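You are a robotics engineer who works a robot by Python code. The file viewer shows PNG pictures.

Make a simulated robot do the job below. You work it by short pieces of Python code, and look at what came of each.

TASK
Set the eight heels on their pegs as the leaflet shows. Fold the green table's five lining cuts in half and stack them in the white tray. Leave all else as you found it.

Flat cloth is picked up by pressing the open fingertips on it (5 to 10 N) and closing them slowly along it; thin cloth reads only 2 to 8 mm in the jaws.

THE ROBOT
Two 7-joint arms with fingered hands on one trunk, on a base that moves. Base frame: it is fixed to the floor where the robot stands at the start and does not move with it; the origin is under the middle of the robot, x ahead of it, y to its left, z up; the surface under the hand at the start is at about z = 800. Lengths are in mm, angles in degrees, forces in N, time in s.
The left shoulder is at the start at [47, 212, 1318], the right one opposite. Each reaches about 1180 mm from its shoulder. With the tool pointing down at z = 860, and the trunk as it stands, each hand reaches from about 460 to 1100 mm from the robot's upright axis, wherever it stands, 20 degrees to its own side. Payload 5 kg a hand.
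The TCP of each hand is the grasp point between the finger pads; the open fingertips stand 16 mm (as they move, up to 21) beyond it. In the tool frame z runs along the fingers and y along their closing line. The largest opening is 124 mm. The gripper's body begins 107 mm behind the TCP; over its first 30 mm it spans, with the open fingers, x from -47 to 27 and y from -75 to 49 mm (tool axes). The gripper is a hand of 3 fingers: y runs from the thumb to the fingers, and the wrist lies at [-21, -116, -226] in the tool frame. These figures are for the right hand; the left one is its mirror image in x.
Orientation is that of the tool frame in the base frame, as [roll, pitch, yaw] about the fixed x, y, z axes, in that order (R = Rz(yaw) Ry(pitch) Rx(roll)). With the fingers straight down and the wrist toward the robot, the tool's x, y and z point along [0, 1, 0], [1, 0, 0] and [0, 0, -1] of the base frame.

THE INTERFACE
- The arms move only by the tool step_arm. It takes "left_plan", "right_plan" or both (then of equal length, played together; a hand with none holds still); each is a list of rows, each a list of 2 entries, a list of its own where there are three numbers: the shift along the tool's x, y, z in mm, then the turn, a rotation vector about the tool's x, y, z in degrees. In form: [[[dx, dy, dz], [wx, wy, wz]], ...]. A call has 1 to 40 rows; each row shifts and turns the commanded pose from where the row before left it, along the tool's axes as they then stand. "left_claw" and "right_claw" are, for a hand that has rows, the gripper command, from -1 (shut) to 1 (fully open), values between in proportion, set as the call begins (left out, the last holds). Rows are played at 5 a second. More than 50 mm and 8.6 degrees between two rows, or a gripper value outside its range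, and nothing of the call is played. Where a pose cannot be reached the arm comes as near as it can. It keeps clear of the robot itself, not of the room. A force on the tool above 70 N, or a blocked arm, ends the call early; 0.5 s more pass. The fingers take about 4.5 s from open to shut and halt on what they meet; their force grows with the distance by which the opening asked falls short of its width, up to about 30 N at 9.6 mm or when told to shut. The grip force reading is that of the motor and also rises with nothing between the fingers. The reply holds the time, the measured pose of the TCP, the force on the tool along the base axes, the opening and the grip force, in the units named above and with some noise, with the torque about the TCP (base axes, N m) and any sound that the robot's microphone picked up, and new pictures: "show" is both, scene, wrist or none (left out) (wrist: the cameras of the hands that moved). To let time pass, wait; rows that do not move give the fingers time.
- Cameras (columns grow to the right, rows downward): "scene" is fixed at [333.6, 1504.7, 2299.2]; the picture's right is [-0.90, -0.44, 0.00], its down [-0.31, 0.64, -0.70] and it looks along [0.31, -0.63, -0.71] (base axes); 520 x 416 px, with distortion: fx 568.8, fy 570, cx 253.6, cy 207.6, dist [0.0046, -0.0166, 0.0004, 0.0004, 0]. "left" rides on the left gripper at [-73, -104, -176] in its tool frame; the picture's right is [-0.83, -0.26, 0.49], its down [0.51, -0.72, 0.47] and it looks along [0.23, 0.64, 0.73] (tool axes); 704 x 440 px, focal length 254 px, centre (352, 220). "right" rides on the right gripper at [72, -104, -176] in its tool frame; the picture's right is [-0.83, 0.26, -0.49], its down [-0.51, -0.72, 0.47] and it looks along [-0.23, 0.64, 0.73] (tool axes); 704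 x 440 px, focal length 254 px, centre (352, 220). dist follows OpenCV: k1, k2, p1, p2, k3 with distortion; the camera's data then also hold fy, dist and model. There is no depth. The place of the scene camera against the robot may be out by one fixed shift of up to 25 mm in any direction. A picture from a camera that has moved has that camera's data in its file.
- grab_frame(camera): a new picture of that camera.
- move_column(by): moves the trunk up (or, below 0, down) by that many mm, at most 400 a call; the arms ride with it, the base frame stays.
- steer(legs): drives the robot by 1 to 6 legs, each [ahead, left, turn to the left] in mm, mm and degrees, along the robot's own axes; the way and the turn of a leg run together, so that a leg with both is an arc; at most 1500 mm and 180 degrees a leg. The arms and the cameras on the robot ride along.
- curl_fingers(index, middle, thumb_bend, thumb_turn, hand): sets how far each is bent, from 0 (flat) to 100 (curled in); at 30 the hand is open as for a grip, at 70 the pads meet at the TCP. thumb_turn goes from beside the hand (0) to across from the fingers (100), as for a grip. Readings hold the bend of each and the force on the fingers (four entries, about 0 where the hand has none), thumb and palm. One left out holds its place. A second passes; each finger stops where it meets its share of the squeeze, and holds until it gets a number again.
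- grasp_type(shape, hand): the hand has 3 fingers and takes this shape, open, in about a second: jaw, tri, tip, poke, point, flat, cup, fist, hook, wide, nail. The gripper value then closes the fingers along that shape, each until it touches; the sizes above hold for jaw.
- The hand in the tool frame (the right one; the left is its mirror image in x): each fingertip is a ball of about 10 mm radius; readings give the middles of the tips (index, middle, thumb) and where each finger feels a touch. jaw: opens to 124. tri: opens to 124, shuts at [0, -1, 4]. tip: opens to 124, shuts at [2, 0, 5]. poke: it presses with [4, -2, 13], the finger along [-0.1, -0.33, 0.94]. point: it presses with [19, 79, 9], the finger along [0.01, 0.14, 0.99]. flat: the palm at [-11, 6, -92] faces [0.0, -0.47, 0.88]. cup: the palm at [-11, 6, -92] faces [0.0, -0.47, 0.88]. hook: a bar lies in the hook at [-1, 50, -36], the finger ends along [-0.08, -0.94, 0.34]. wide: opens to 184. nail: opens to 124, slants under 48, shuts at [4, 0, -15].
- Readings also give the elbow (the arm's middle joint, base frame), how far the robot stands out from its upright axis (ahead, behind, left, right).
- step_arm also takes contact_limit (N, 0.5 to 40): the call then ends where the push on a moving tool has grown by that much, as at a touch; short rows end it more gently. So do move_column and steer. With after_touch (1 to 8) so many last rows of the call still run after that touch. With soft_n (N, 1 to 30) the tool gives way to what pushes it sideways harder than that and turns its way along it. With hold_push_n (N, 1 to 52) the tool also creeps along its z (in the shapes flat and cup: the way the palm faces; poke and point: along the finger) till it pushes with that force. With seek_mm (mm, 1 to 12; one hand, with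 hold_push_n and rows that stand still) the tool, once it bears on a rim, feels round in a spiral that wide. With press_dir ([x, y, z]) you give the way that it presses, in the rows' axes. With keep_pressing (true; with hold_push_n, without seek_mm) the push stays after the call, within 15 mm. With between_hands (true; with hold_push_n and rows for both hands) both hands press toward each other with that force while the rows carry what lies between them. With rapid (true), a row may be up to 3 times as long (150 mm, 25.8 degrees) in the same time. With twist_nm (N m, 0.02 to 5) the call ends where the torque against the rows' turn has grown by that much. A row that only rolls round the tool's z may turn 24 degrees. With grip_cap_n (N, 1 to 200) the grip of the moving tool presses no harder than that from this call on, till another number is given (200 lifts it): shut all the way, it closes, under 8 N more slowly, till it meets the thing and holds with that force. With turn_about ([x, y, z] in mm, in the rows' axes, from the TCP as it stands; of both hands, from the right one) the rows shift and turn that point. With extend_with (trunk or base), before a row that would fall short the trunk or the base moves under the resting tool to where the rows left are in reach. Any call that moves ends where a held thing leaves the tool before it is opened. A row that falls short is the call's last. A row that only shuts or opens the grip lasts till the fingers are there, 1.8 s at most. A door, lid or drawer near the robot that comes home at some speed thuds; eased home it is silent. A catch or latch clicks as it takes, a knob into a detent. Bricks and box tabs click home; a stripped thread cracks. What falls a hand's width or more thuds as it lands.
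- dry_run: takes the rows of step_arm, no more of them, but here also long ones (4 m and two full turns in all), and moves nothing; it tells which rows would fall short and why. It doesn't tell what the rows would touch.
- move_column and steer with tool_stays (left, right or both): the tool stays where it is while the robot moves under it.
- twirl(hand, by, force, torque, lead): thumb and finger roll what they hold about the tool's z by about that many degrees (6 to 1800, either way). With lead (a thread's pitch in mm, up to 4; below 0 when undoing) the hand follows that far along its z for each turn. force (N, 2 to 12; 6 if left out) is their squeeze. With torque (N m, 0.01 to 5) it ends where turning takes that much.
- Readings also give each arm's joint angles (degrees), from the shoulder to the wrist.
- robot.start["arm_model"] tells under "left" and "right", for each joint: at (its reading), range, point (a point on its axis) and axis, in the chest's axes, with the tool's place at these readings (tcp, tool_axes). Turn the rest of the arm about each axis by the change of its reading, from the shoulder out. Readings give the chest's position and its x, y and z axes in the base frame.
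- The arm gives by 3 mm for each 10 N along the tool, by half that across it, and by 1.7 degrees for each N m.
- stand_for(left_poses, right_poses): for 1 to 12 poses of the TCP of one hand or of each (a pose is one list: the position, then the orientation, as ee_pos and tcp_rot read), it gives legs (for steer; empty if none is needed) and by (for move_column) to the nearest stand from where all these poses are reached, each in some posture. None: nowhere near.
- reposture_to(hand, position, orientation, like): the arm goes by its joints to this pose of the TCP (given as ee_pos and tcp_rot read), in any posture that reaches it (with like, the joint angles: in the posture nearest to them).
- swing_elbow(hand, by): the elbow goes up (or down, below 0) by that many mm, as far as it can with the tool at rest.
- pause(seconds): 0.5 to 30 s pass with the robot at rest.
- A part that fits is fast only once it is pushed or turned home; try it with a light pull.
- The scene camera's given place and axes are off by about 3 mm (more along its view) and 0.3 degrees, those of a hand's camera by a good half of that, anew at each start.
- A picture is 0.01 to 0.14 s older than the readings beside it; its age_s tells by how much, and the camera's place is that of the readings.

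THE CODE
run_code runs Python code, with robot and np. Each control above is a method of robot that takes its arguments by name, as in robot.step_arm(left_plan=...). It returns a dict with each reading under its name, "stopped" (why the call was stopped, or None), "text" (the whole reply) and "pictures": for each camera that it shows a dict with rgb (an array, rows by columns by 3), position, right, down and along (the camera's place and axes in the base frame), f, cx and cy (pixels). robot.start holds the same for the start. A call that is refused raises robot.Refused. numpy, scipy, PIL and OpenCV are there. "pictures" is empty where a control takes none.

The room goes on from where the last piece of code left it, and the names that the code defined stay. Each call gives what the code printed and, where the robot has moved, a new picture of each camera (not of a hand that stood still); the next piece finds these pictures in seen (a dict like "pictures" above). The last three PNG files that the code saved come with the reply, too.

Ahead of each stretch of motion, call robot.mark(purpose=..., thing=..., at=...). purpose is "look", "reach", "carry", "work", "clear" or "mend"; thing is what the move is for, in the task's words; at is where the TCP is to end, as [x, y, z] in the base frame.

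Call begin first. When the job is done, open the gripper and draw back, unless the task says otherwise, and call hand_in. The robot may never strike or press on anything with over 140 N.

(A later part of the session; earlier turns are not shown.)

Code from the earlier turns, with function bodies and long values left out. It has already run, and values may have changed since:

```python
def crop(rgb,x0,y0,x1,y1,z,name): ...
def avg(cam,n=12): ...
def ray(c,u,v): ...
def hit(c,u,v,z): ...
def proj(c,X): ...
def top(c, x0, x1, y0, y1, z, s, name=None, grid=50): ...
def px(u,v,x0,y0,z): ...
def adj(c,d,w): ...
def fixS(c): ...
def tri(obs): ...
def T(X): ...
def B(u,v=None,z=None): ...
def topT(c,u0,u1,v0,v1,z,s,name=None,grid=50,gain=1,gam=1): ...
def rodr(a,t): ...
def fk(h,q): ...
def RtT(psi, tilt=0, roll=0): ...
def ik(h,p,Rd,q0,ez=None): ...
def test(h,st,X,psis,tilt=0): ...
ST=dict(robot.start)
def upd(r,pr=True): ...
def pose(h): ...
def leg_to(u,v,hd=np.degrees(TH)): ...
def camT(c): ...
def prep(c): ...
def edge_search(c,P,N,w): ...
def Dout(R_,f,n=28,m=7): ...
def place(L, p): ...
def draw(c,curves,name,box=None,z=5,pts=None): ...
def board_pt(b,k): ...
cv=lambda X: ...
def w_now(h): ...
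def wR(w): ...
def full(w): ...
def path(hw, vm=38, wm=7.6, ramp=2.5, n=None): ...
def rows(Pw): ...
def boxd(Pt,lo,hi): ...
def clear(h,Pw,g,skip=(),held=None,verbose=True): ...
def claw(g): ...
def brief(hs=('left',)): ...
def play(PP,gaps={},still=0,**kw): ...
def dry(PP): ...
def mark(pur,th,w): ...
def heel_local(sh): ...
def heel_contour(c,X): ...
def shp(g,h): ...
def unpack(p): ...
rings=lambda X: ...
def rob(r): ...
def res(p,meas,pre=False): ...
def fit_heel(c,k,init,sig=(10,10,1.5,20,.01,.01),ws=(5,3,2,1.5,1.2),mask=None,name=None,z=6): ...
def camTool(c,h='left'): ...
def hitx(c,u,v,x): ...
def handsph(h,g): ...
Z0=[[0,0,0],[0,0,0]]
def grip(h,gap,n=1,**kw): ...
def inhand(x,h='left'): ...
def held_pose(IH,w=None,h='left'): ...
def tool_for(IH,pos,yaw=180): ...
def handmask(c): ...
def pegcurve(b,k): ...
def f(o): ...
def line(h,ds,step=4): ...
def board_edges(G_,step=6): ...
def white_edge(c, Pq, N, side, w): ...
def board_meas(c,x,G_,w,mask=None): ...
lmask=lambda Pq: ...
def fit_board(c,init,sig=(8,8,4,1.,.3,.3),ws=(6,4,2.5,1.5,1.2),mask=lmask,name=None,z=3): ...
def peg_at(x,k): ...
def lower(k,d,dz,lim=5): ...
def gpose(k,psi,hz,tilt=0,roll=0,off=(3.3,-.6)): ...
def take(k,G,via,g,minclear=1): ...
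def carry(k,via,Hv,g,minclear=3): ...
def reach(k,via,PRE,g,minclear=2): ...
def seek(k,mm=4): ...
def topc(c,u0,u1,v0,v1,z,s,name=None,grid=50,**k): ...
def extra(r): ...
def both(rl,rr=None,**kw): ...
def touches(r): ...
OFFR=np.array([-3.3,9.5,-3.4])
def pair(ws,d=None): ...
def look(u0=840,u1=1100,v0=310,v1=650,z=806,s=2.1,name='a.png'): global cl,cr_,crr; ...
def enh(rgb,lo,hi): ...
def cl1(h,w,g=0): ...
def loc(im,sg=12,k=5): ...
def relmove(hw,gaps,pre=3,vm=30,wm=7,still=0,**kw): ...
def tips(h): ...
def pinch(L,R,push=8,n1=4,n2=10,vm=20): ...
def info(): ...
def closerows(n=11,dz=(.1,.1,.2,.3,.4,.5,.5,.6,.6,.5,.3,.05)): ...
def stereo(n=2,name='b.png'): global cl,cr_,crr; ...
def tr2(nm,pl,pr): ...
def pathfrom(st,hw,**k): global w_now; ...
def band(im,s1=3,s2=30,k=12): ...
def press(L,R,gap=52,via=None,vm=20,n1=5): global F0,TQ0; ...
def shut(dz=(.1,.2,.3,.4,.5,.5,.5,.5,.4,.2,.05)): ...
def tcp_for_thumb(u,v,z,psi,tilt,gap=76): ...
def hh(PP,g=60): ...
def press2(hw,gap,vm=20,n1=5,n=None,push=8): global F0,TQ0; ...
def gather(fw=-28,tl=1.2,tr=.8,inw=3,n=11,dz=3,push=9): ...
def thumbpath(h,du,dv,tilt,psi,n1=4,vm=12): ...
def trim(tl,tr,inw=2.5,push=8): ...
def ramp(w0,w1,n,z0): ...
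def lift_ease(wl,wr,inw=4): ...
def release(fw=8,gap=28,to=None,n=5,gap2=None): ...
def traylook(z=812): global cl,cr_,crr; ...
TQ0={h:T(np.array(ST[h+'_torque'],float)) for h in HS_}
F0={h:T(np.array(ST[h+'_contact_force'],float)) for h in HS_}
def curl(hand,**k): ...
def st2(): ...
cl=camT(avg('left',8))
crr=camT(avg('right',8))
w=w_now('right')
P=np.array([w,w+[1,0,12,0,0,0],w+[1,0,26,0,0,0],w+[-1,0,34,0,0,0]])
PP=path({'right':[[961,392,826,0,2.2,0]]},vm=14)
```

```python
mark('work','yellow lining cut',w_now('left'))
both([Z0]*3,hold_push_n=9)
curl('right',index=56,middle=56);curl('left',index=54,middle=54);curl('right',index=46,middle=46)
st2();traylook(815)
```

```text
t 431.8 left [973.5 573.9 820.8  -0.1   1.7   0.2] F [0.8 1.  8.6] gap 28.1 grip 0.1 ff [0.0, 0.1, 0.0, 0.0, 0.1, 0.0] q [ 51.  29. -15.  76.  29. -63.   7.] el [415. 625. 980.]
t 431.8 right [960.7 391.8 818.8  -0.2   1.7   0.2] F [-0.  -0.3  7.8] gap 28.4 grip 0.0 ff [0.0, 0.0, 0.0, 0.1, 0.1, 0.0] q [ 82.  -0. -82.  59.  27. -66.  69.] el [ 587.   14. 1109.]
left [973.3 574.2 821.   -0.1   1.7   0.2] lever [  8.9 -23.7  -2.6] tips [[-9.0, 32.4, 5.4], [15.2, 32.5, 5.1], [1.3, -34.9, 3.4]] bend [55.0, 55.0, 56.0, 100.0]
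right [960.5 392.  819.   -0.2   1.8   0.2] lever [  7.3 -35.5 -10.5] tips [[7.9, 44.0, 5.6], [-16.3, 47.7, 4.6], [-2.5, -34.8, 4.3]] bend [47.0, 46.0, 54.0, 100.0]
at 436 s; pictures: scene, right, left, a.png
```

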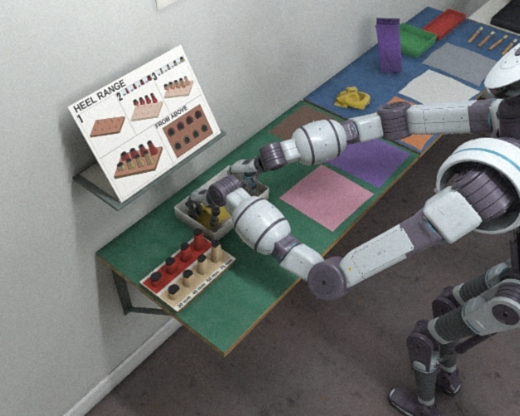

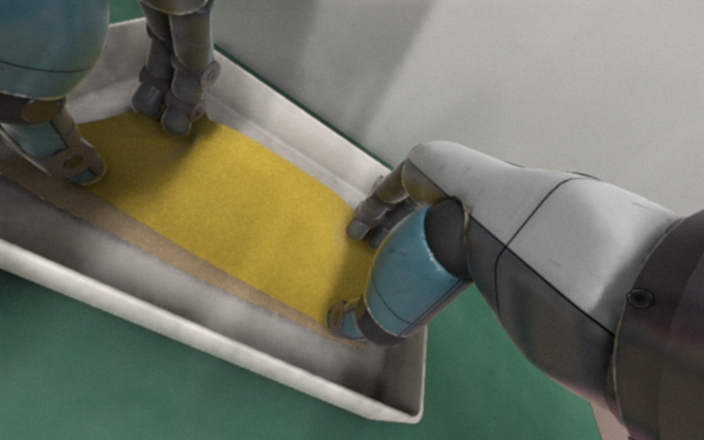

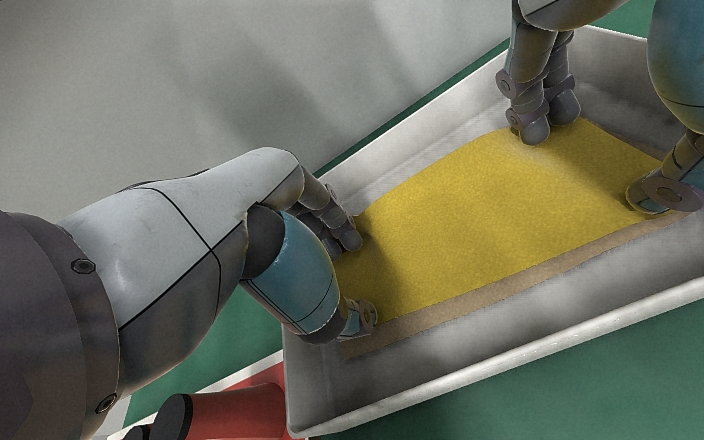

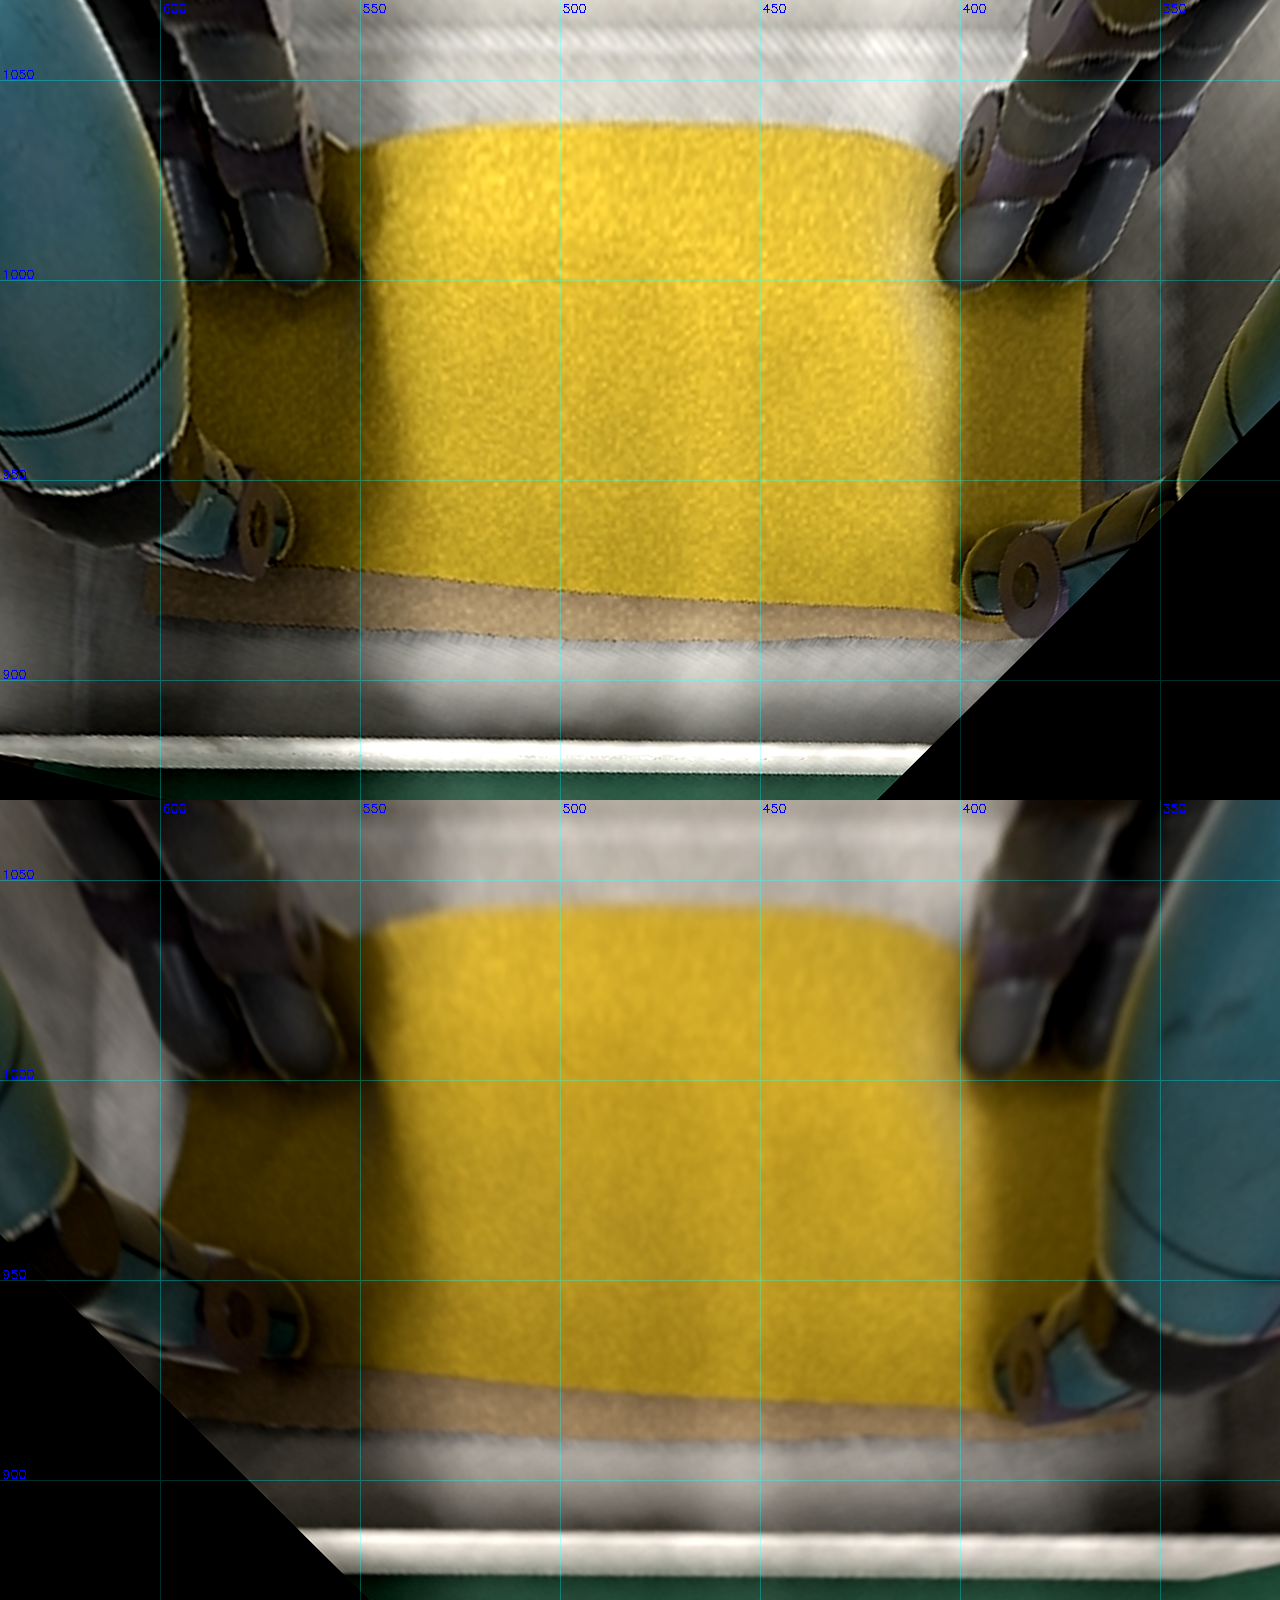

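```python
curl('left',index=45,middle=45);curl('right',index=39,middle=39)
st2();traylook(815)
```

```text
left [973.3 574.  820.9  -0.1   1.6   0.2] lever [  9.1 -33.8  -0.7] tips [[-9.6, 46.1, 5.1], [13.8, 47.1, 5.4], [1.3, -34.9, 3.4]] bend [46.0, 45.0, 53.0, 100.0]
right [961.  391.9 819.1  -0.2   1.8   0.2] lever [  7.4 -33.7 -10. ] tips [[8.2, 56.9, 5.0], [-16.3, 57.0, 4.5], [-1.1, -35.3, 3.2]] bend [39.0, 39.0, 50.0, 100.0]
at 437 s; pictures: scene, right, left, a.png
```

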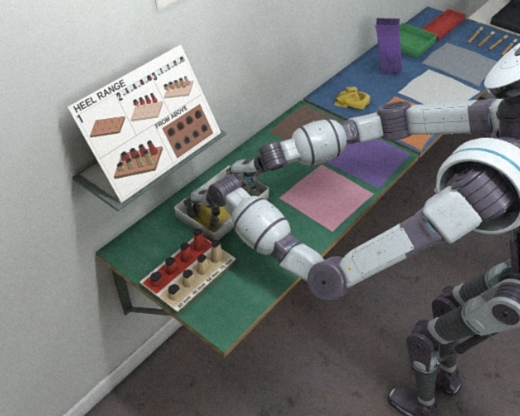

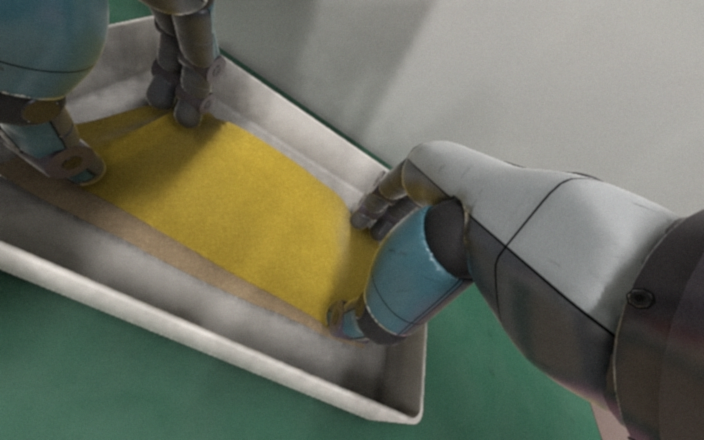

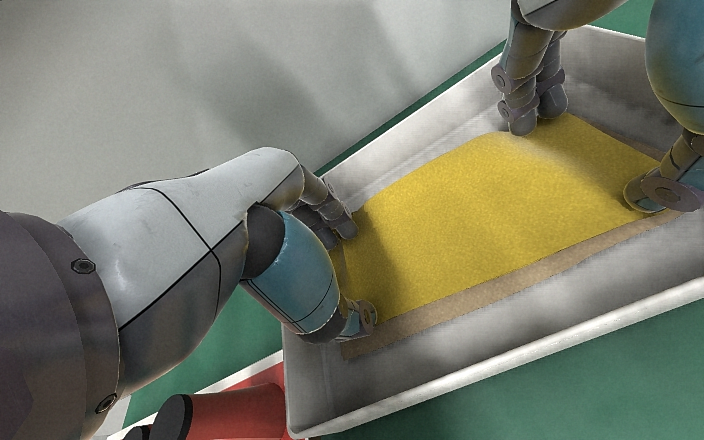

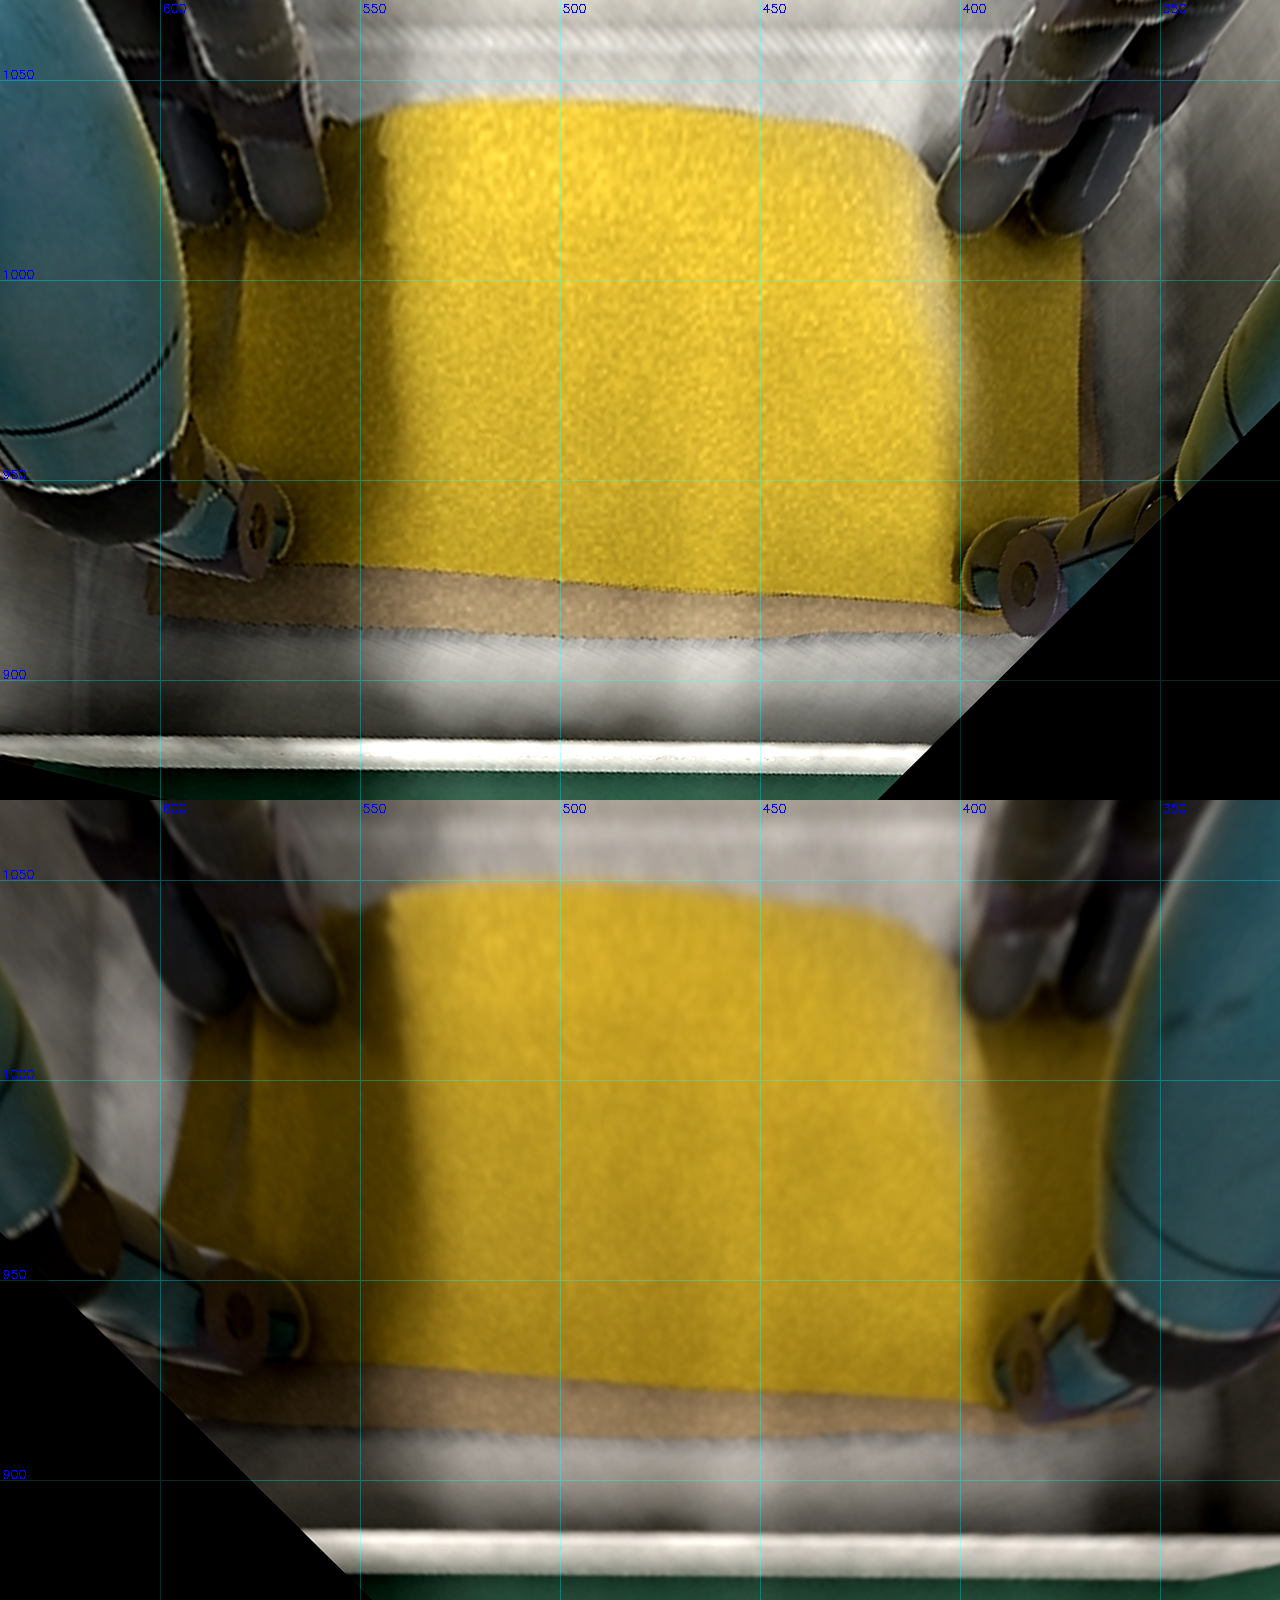

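```python
wl,wr=w_now('left'),w_now('right')
hw={h:[w+[0,0,30,0,0,0],w+[-8,0,75,0,0,0]] for h,w in(('left',wl),('right',wr))}
mark('clear','yellow lining cut',hw['left'][-1])
PP=path(hw,vm=20)
r=play(PP)
if r['stopped']:
    PP=path({h:hw[h][-1:] for h in hw},vm=20);play(PP)
traylook(815);stereo(3)
sc=avg('scene',10); crop(sc['rgb'],160,150,290,260,8,'c.png')
```

```text
STOPPED: stopped in row 4 (left hand): the held thing left the tool; the commanded pose is now the measured one
t 438.6 left [972.9 574.7 858.   -0.1   2.    0.2] F [ 1.3  1.3 -1.9] gap 68.7 grip 0.1 ff [0.0, 0.0, 0.1, 0.0, 0.0, 0.0] q [ 52.  30. -15.  79.  29. -67.   8.] el [418. 633. 987.]
t 438.6 right [960.7 391.9 856.4  -0.1   2.1   0.2] F [ 0.1  0.  -0.4] gap 78.0 grip 0.0 ff [0.0, 0.1, 0.1, 0.1, 0.0, 0.0] q [ 83.   1. -80.  64.  27. -69.  69.] el [ 593.    2. 1120.]
["left joints allow a turn about the tool's z of: [100.0, -40.0]", "right joints allow a turn about the tool's z of: [40.0, -100.0]", 'stopped in row 4 (left hand): the held thing left the tool; the commanded pose is now the measured one']
t 440.0 left [965.6 573.7 896.4  -0.2   2.    0.2] F [ 1.4  1.2 -2. ] gap 68.7 grip 0.0 ff [0.0, 0.1, 0.0, 0.0, 0.0, 0.0] q [ 52.  31. -14.  83.  30. -71.   9.] el [419. 640. 995.]
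t 440.0 right [953.7 391.4 894.3  -0.1   2.1   0.2] F [ 0.2 -0.3 -0.4] gap 78.0 grip 0.0 ff [0.0, 0.1, 0.0, 0.1, 0.0, 0.1] q [ 84.   2. -78.  68.  28. -73.  68.] el [ 599.   -8. 1131.]
["left joints allow a turn about the tool's z of: [110.0, -40.0]", "right joints allow a turn about the tool's z of: [40.0, -100.0]"]
at 440 s; pictures: scene, right, left, a.png, b.png, c.png
```

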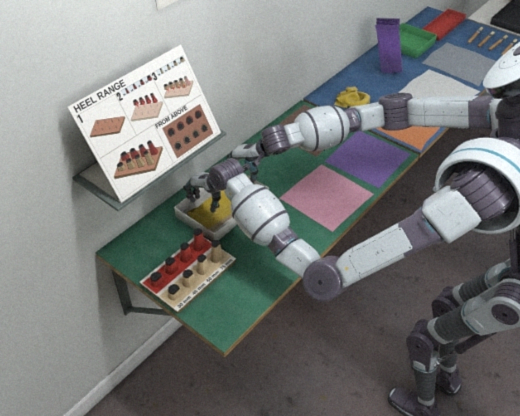

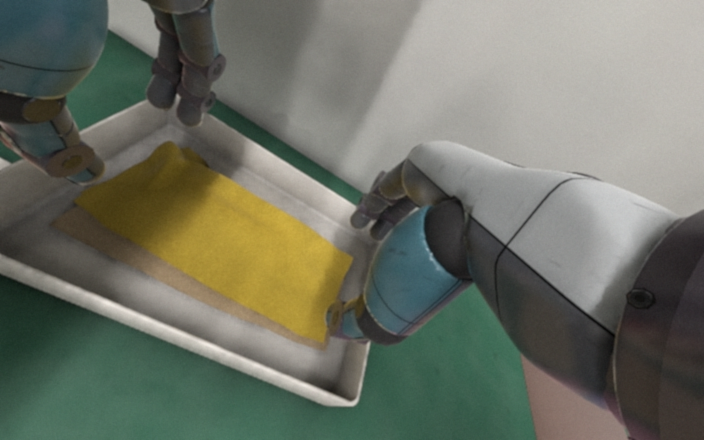

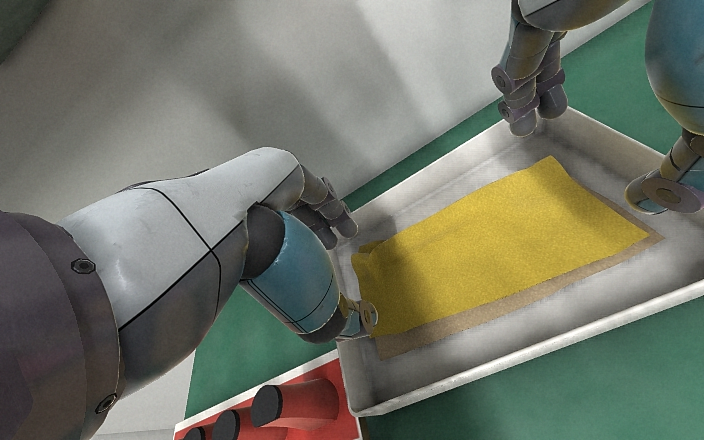

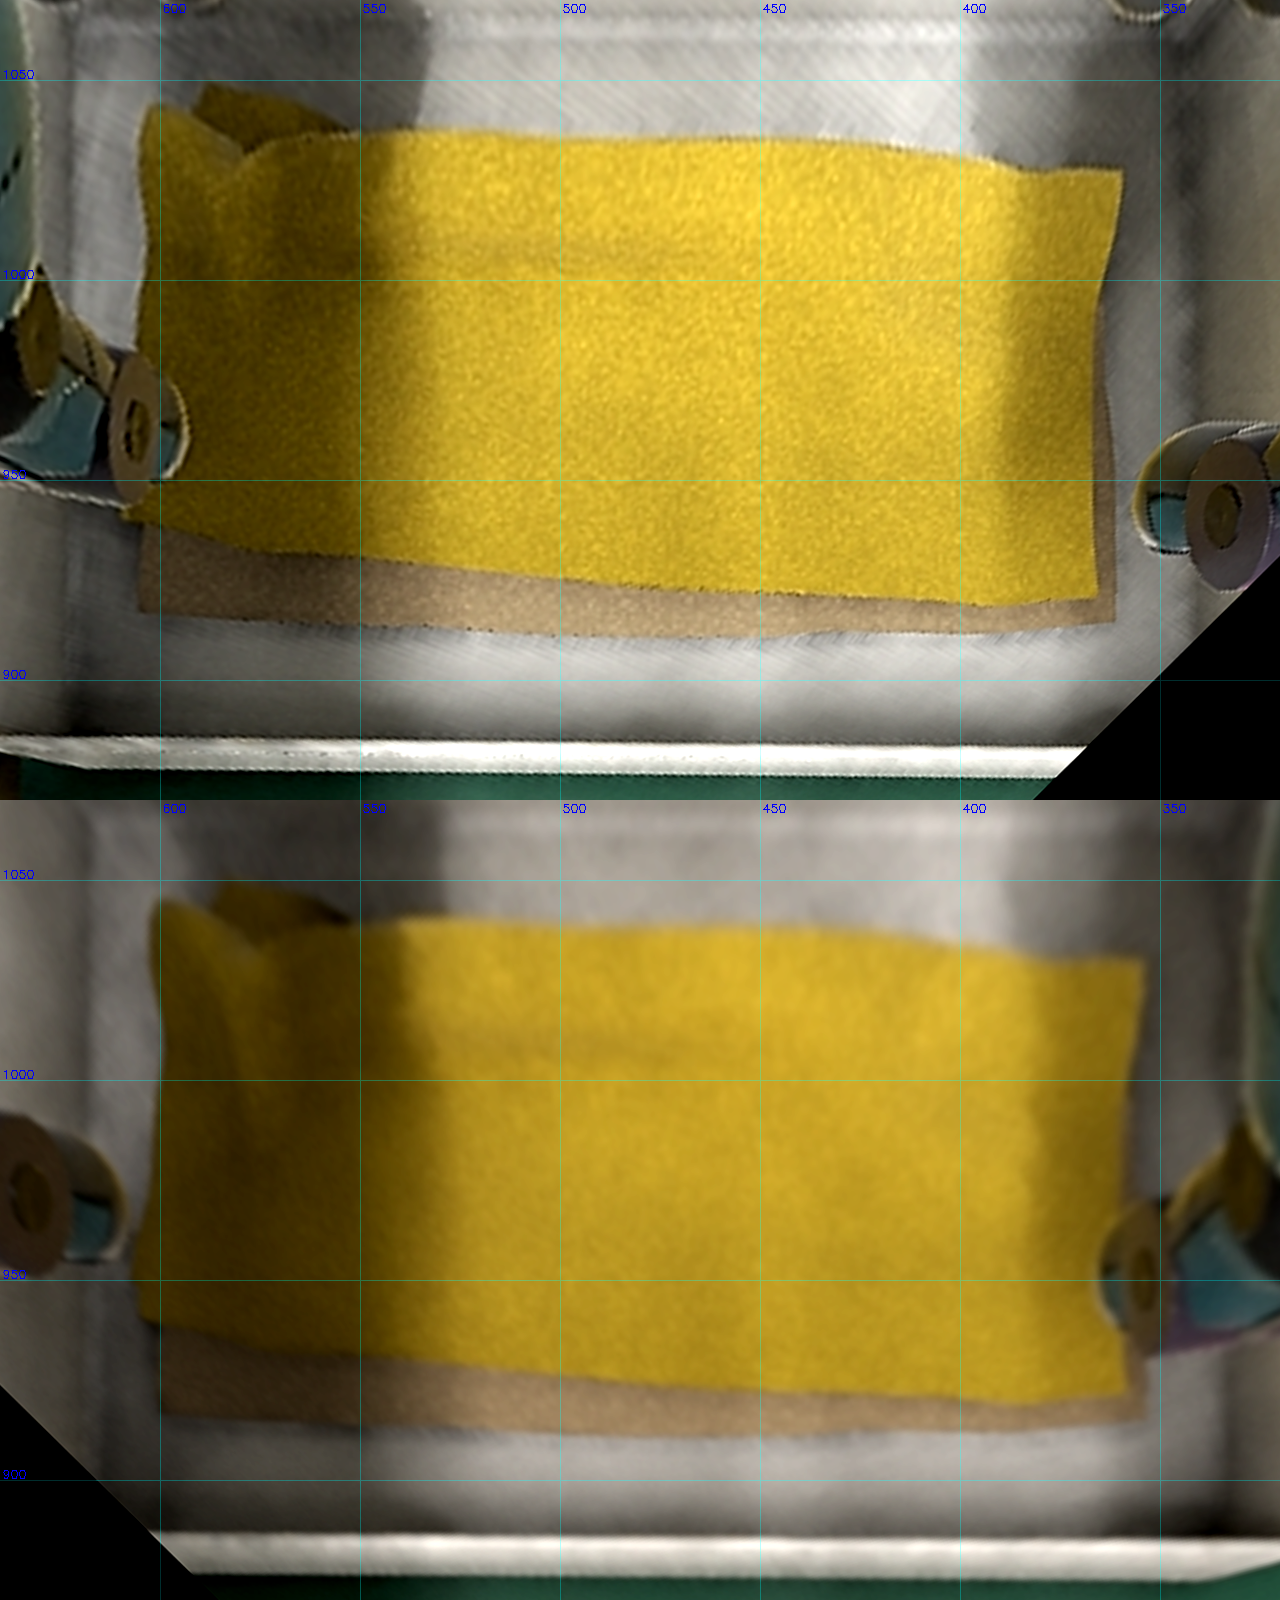

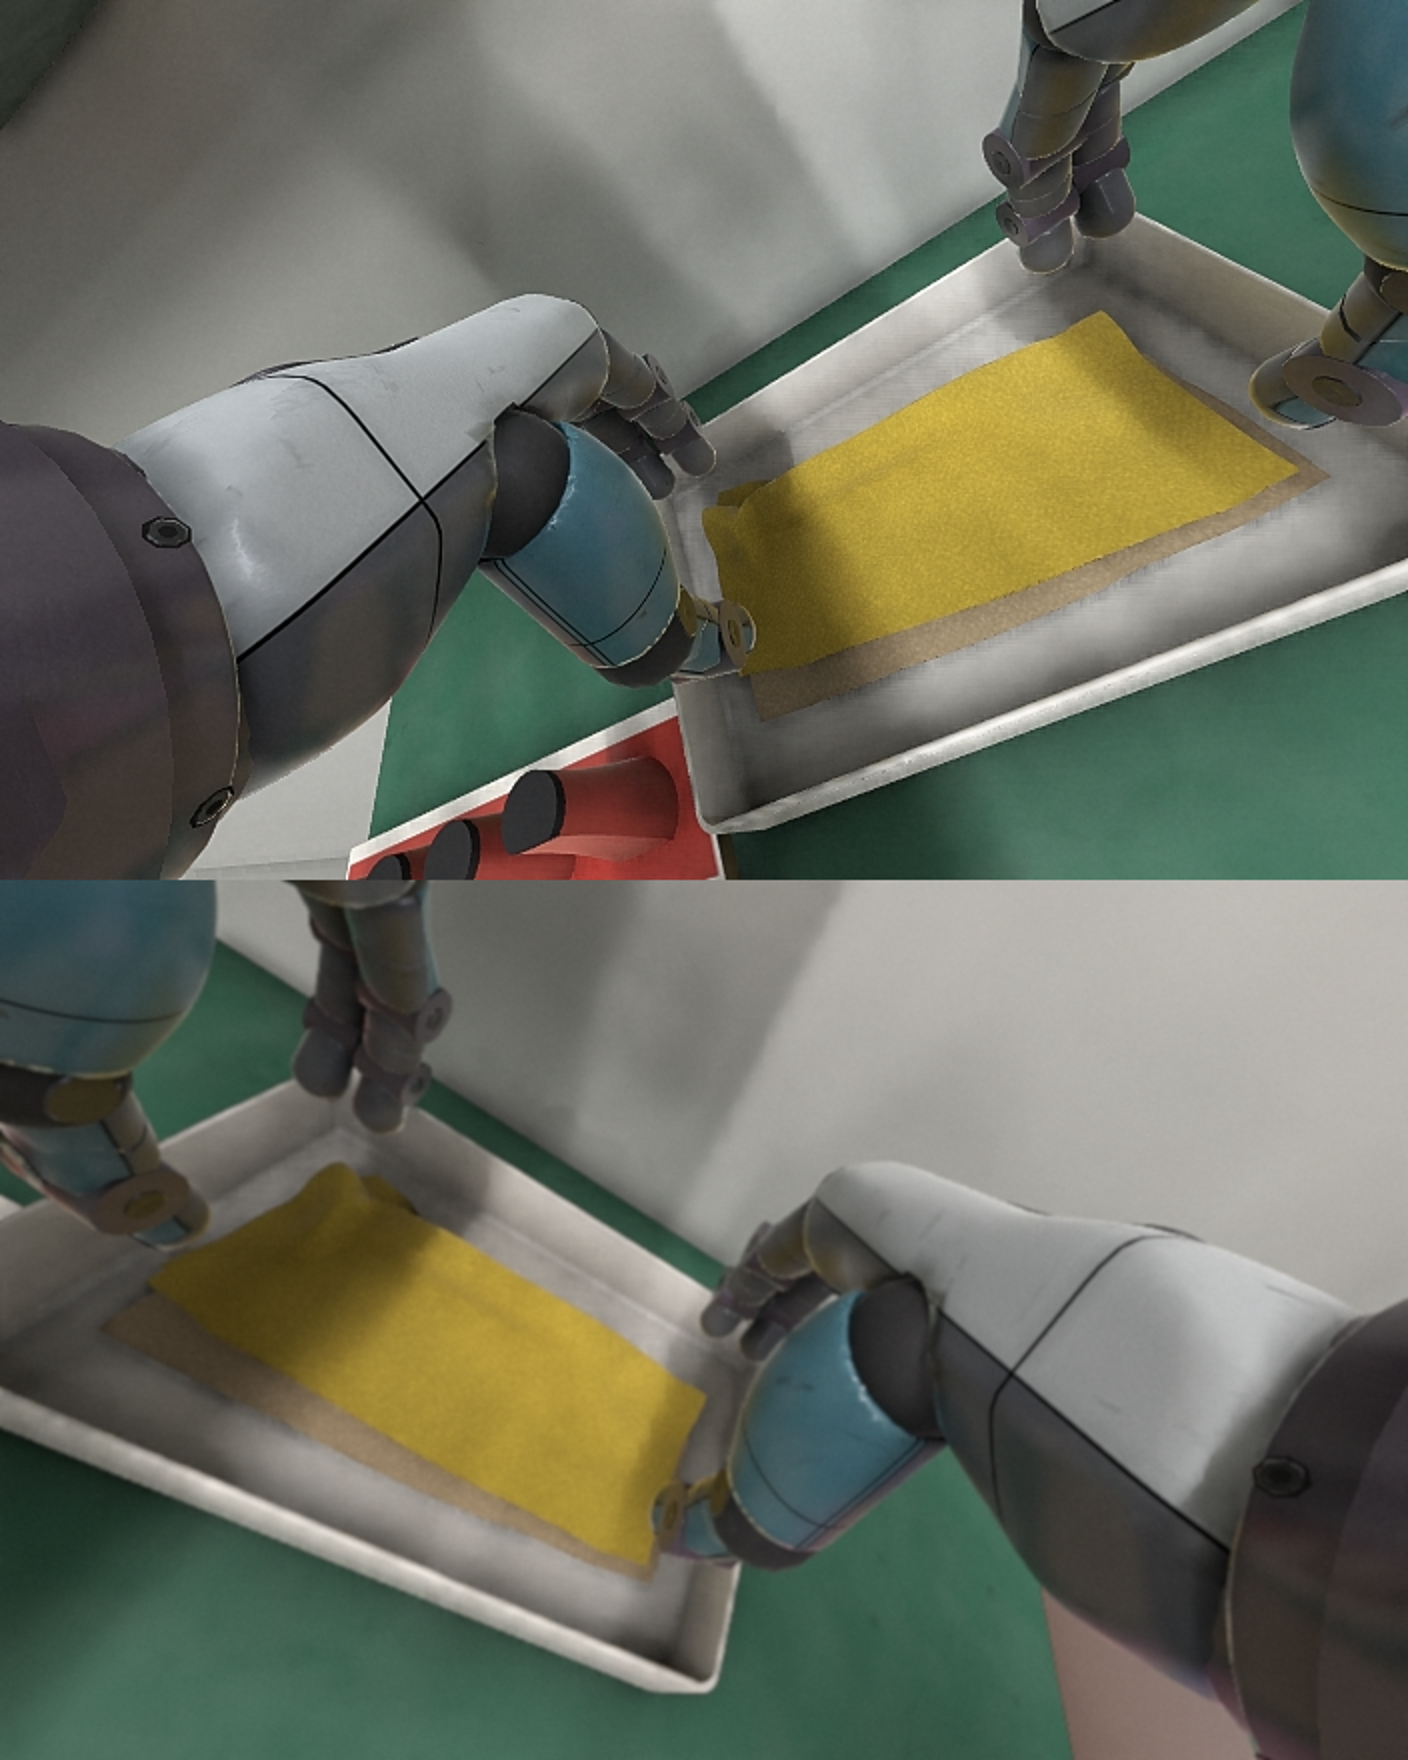

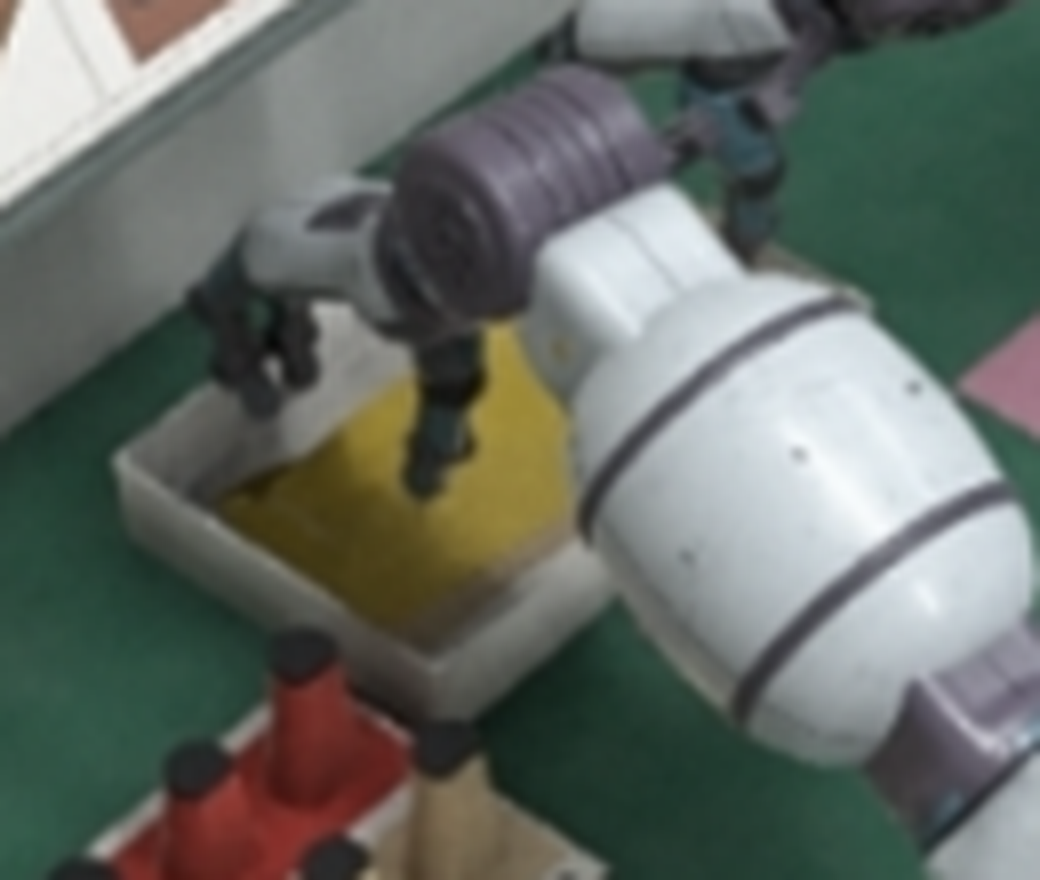

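```python
for nm,a,b in (('NR',(1297,468),(648,1565)),('FR',(1103,311),(705,1394)),('FL',(703,508),(345,1162)),('NL',(742,673),(150,1281)),('tanNR',(1329,476),(652,1581)),('tanNL',(762,720),(104,1328))): tr2(nm,a,b)
scT=camT(fixS(sc)) if 0 else None
s_=fixS(sc)
topT(s_,550,1170,-260,660,802,1.6,'a.png')
print(ST['robot x, y, heading'],T(np.r_[ST['robot x, y, heading'][:2],0]))
```

```text
NR [935.3 339.6 766.5] [1.65, 1.25]
FR [1037.2  350.6  801.3] [2.06, 1.65]
FL [1058.2  608.   798. ] [0.79, 0.96]
NL [948.5 616.1 794.3] [0.57, 0.81]
tanNR [927.2 335.3 768.5] [2.37, 1.78]
tanNL [925.7 617.  783.6] [0.9, 1.34]
[154.6, 158.1, -14.8] [110.42508555 191.58045433   0.        ]
at 440 s; pictures: a.png
```

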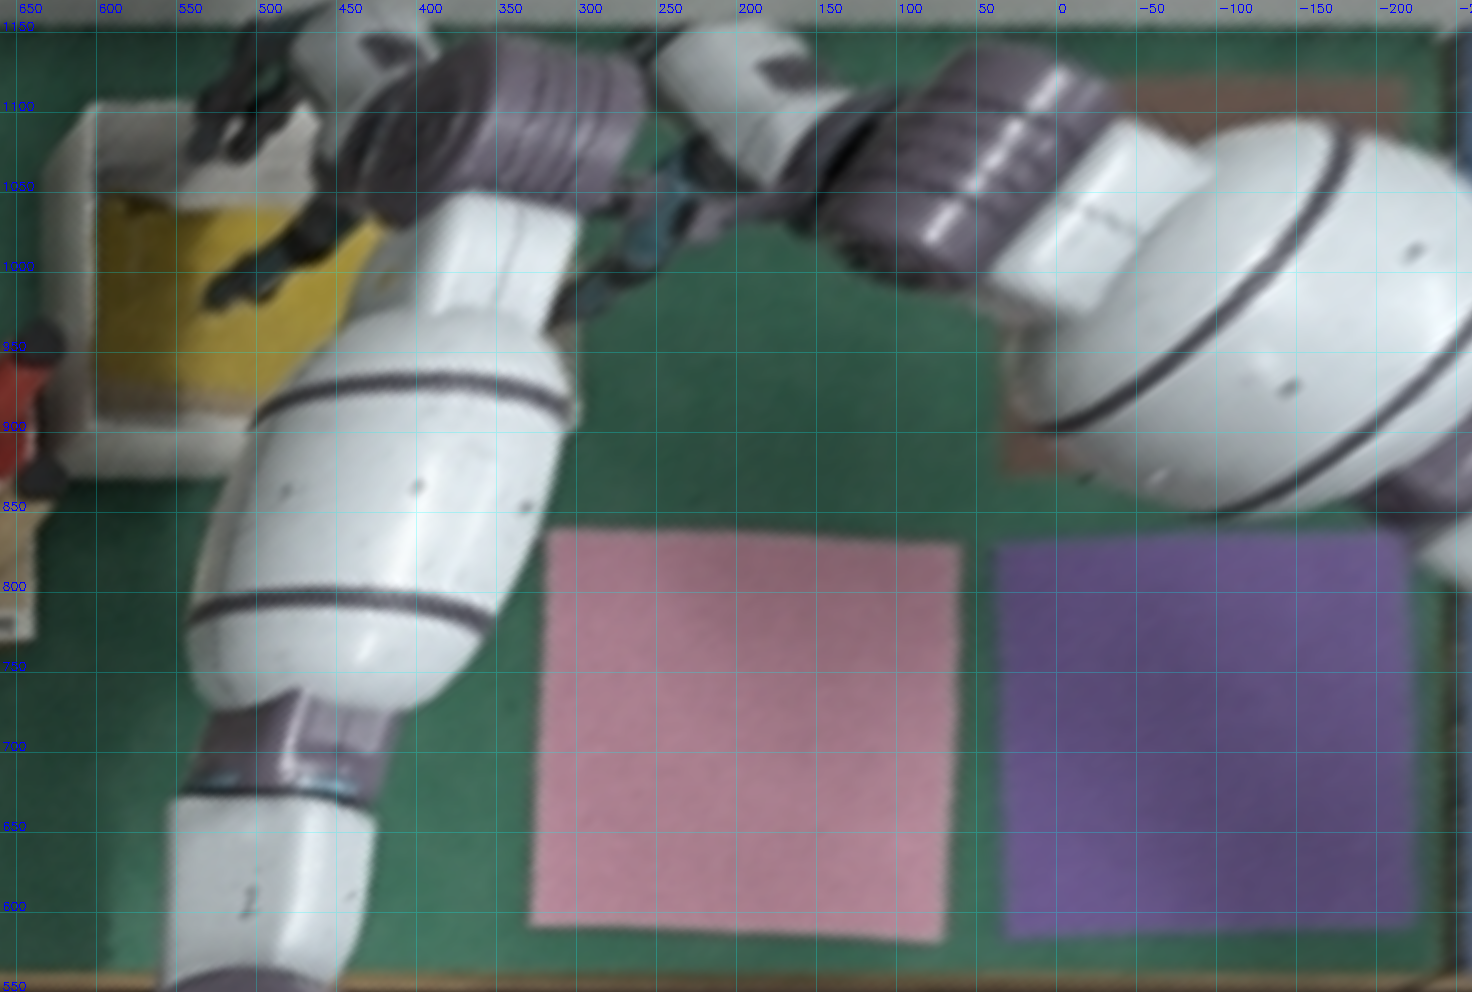

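```python
hw={'left':[[900,520,915,-0.5,2,0],[745,320,890,-2.2,1.6,0],[719,296,862,-2.4,1.5,0]],'right':[[888,335,912,-0.5,2,0],[735,128,887,-2.2,1.6,0],[708,103,858.6,-2.4,1.5,0]]}
PP=path(hw,vm=42)
for h in PP: clear(h,PP[h],50)
print(hh(PP,60));dry(PP)
mark('reach','pink lining cut',[719,296,817])
play(PP,gaps={'left':36,'right':36},still=1);info()
look(560,880,30,360,802,2.4)
```

```text
left 12 rows; ik err 0.0; q [ 31.  23. -27. 123.   7. -88.  33.] 
right 12 rows; ik err 0.0; q [ 71.  45. -81. 123.  21. -82.  81.] 
(np.float64(14.8), 0, (np.int64(36), np.int64(36)), 40)
every row is in reach
left fingertips at the last pose, as now bent (base frame): [[813.0, 85.0, 859.0], [820.0, 108.0, 859.0], [737.0, 120.0, 859.0]]
right fingertips at the last pose, as now bent (base frame): [[767.0, -84.0, 856.0], [760.0, -107.0, 856.0], [677.0, -66.0, 855.0]]
t 443.0 left [719.  294.9 863.5  -2.2   1.2  -0.1] F [ 1.4  1.2 -1.8] gap 37.4 grip 0.1 ff [0.1, 0.0, 0.0, 0.0, 0.0, 0.1] q [ 31.  23. -28. 123.   7. -89.  33.] el [290. 570. 890.]
t 443.0 right [706.8 103.9 860.   -2.4   1.4   0. ] F [ 0.1 -0.5  0.3] gap 36.8 grip 0.0 ff [0.0, 0.0, 0.1, 0.1, 0.0, 0.0] q [ 72.  45. -81. 124.  21. -83.  82.] el [ 453. -334. 1106.]
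["left joints allow a turn about the tool's z of: [240.0, -50.0]", "right joints allow a turn about the tool's z of: [90.0, -250.0]"]
left tips [[-9.5, 28.2, 5.8], [14.8, 28.2, 5.2], [-0.2, -28.6, 3.4]] torque [-0.24  0.08 -0.14]
right tips [[9.1, 28.5, 3.9], [-15.0, 27.5, 5.6], [0.5, -28.5, 3.6]] torque [0.08 0.05 0.06]
at 443 s; pictures: scene, right, left, a.png
```

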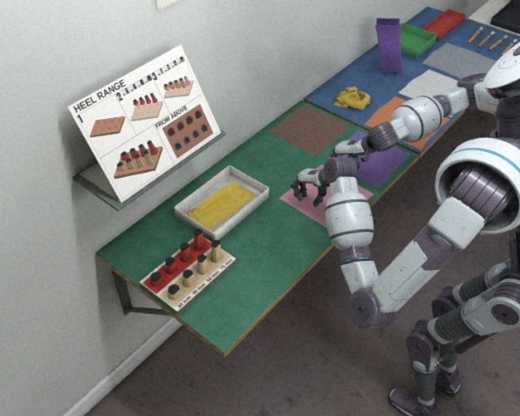

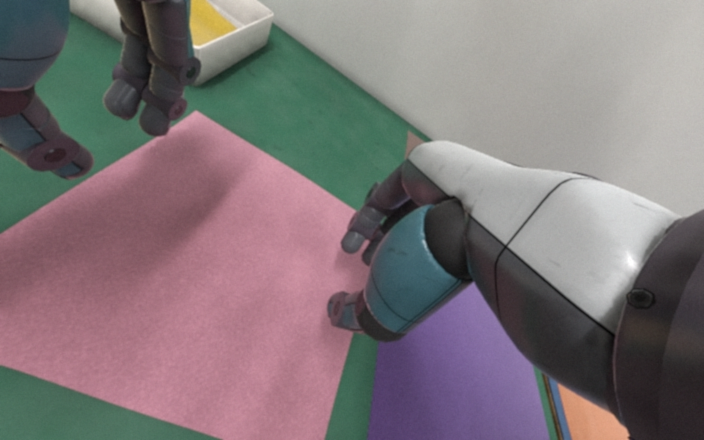

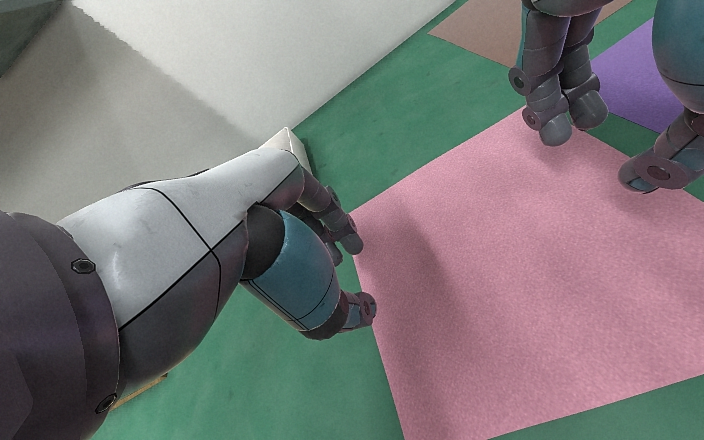

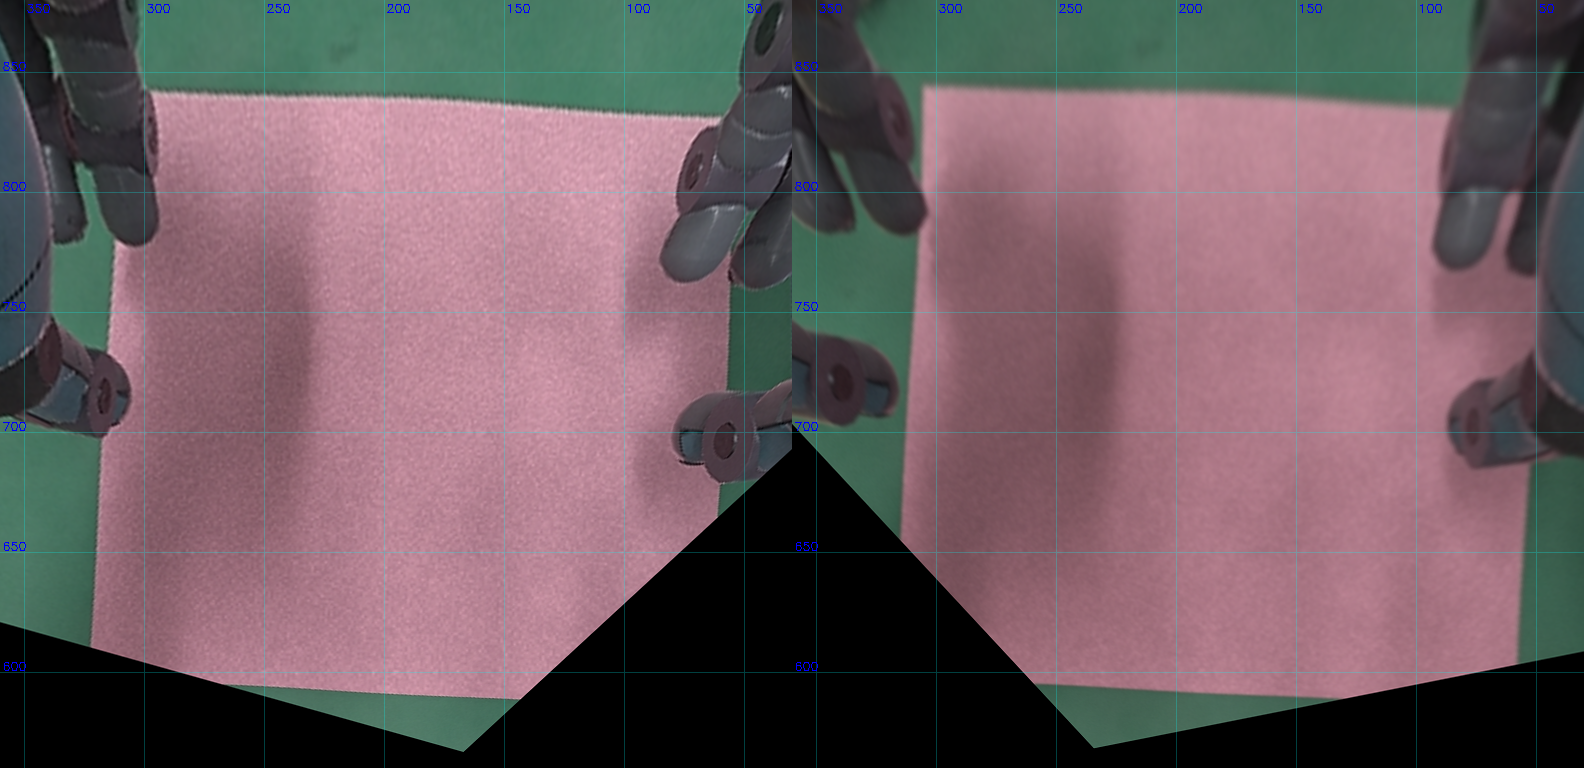

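```python
L=[719,286,822.5,-2.4,1.5,0];R=[708,91,819,-2.4,1.5,0]
mark('reach','pink lining cut',[719,286,816])
press2({'left':[L],'right':[R]},36,vm=20)
```

```text
left 5 rows; ik err 0.0; q [ 29.  22. -29. 120.   5. -84.  34.] hand-table 6@5;
right 5 rows; ik err 0.0; q [ 69.  46. -83. 121.  18. -78.  82.] hand-table 2@5;
t 444.5 left [718.6 286.8 821.5  -2.7   1.4   0.3] F [ 1.5  1.4 -1.7] gap 37.4 grip 0.0 ff [0.0, 0.0, 0.0, 0.1, 0.0, 0.0] q [ 29.  22. -29. 120.   5. -84.  33.] el [273. 566. 884.]
t 444.5 right [707.3  91.  818.7  -2.4   1.3   0. ] F [-0.  -0.6  0.1] gap 36.8 grip 0.2 ff [0.1, 0.1, 0.0, 0.1, 0.0, 0.1] q [ 69.  46. -83. 120.  18. -78.  82.] el [ 438. -340. 1096.]
["left joints allow a turn about the tool's z of: [240.0, -50.0]", "right joints allow a turn about the tool's z of: [50.0, -250.0]"]
t 446.1 left [718.  286.6 817.   -2.7   1.    0.2] F [1.2 0.7 9.4] gap 36.0 grip 0.1 ff [0.0, 0.0, 0.0, 0.0, 0.5, 0.0] q [ 29.  22. -29. 119.   5. -84.  33.] el [272. 565. 884.]
t 446.1 right [707.7  91.6 812.9  -2.4   1.    0.1] F [-0.4 -1.3 11.8] gap 36.0 grip 0.2 ff [0.0, 0.1, 0.0, 0.0, 7.8, 0.0] q [ 69.  45. -83. 120.  18. -78.  82.] el [ 438. -338. 1093.]
lever [ 11.1 -33.    1.8] [ 11.7 -34.4  -3.5]
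left tips [[-9.5, 28.2, 5.8], [14.8, 28.2, 5.2], [-0.3, -28.2, 3.7]] torque [-0.23  0.47 -0.13]
right tips [[9.1, 28.5, 3.9], [-15.0, 27.5, 5.6], [-1.1, -27.7, 2.6]] torque [0.07 0.4  0.08]
at 446 s; pictures: scene, right, left
```

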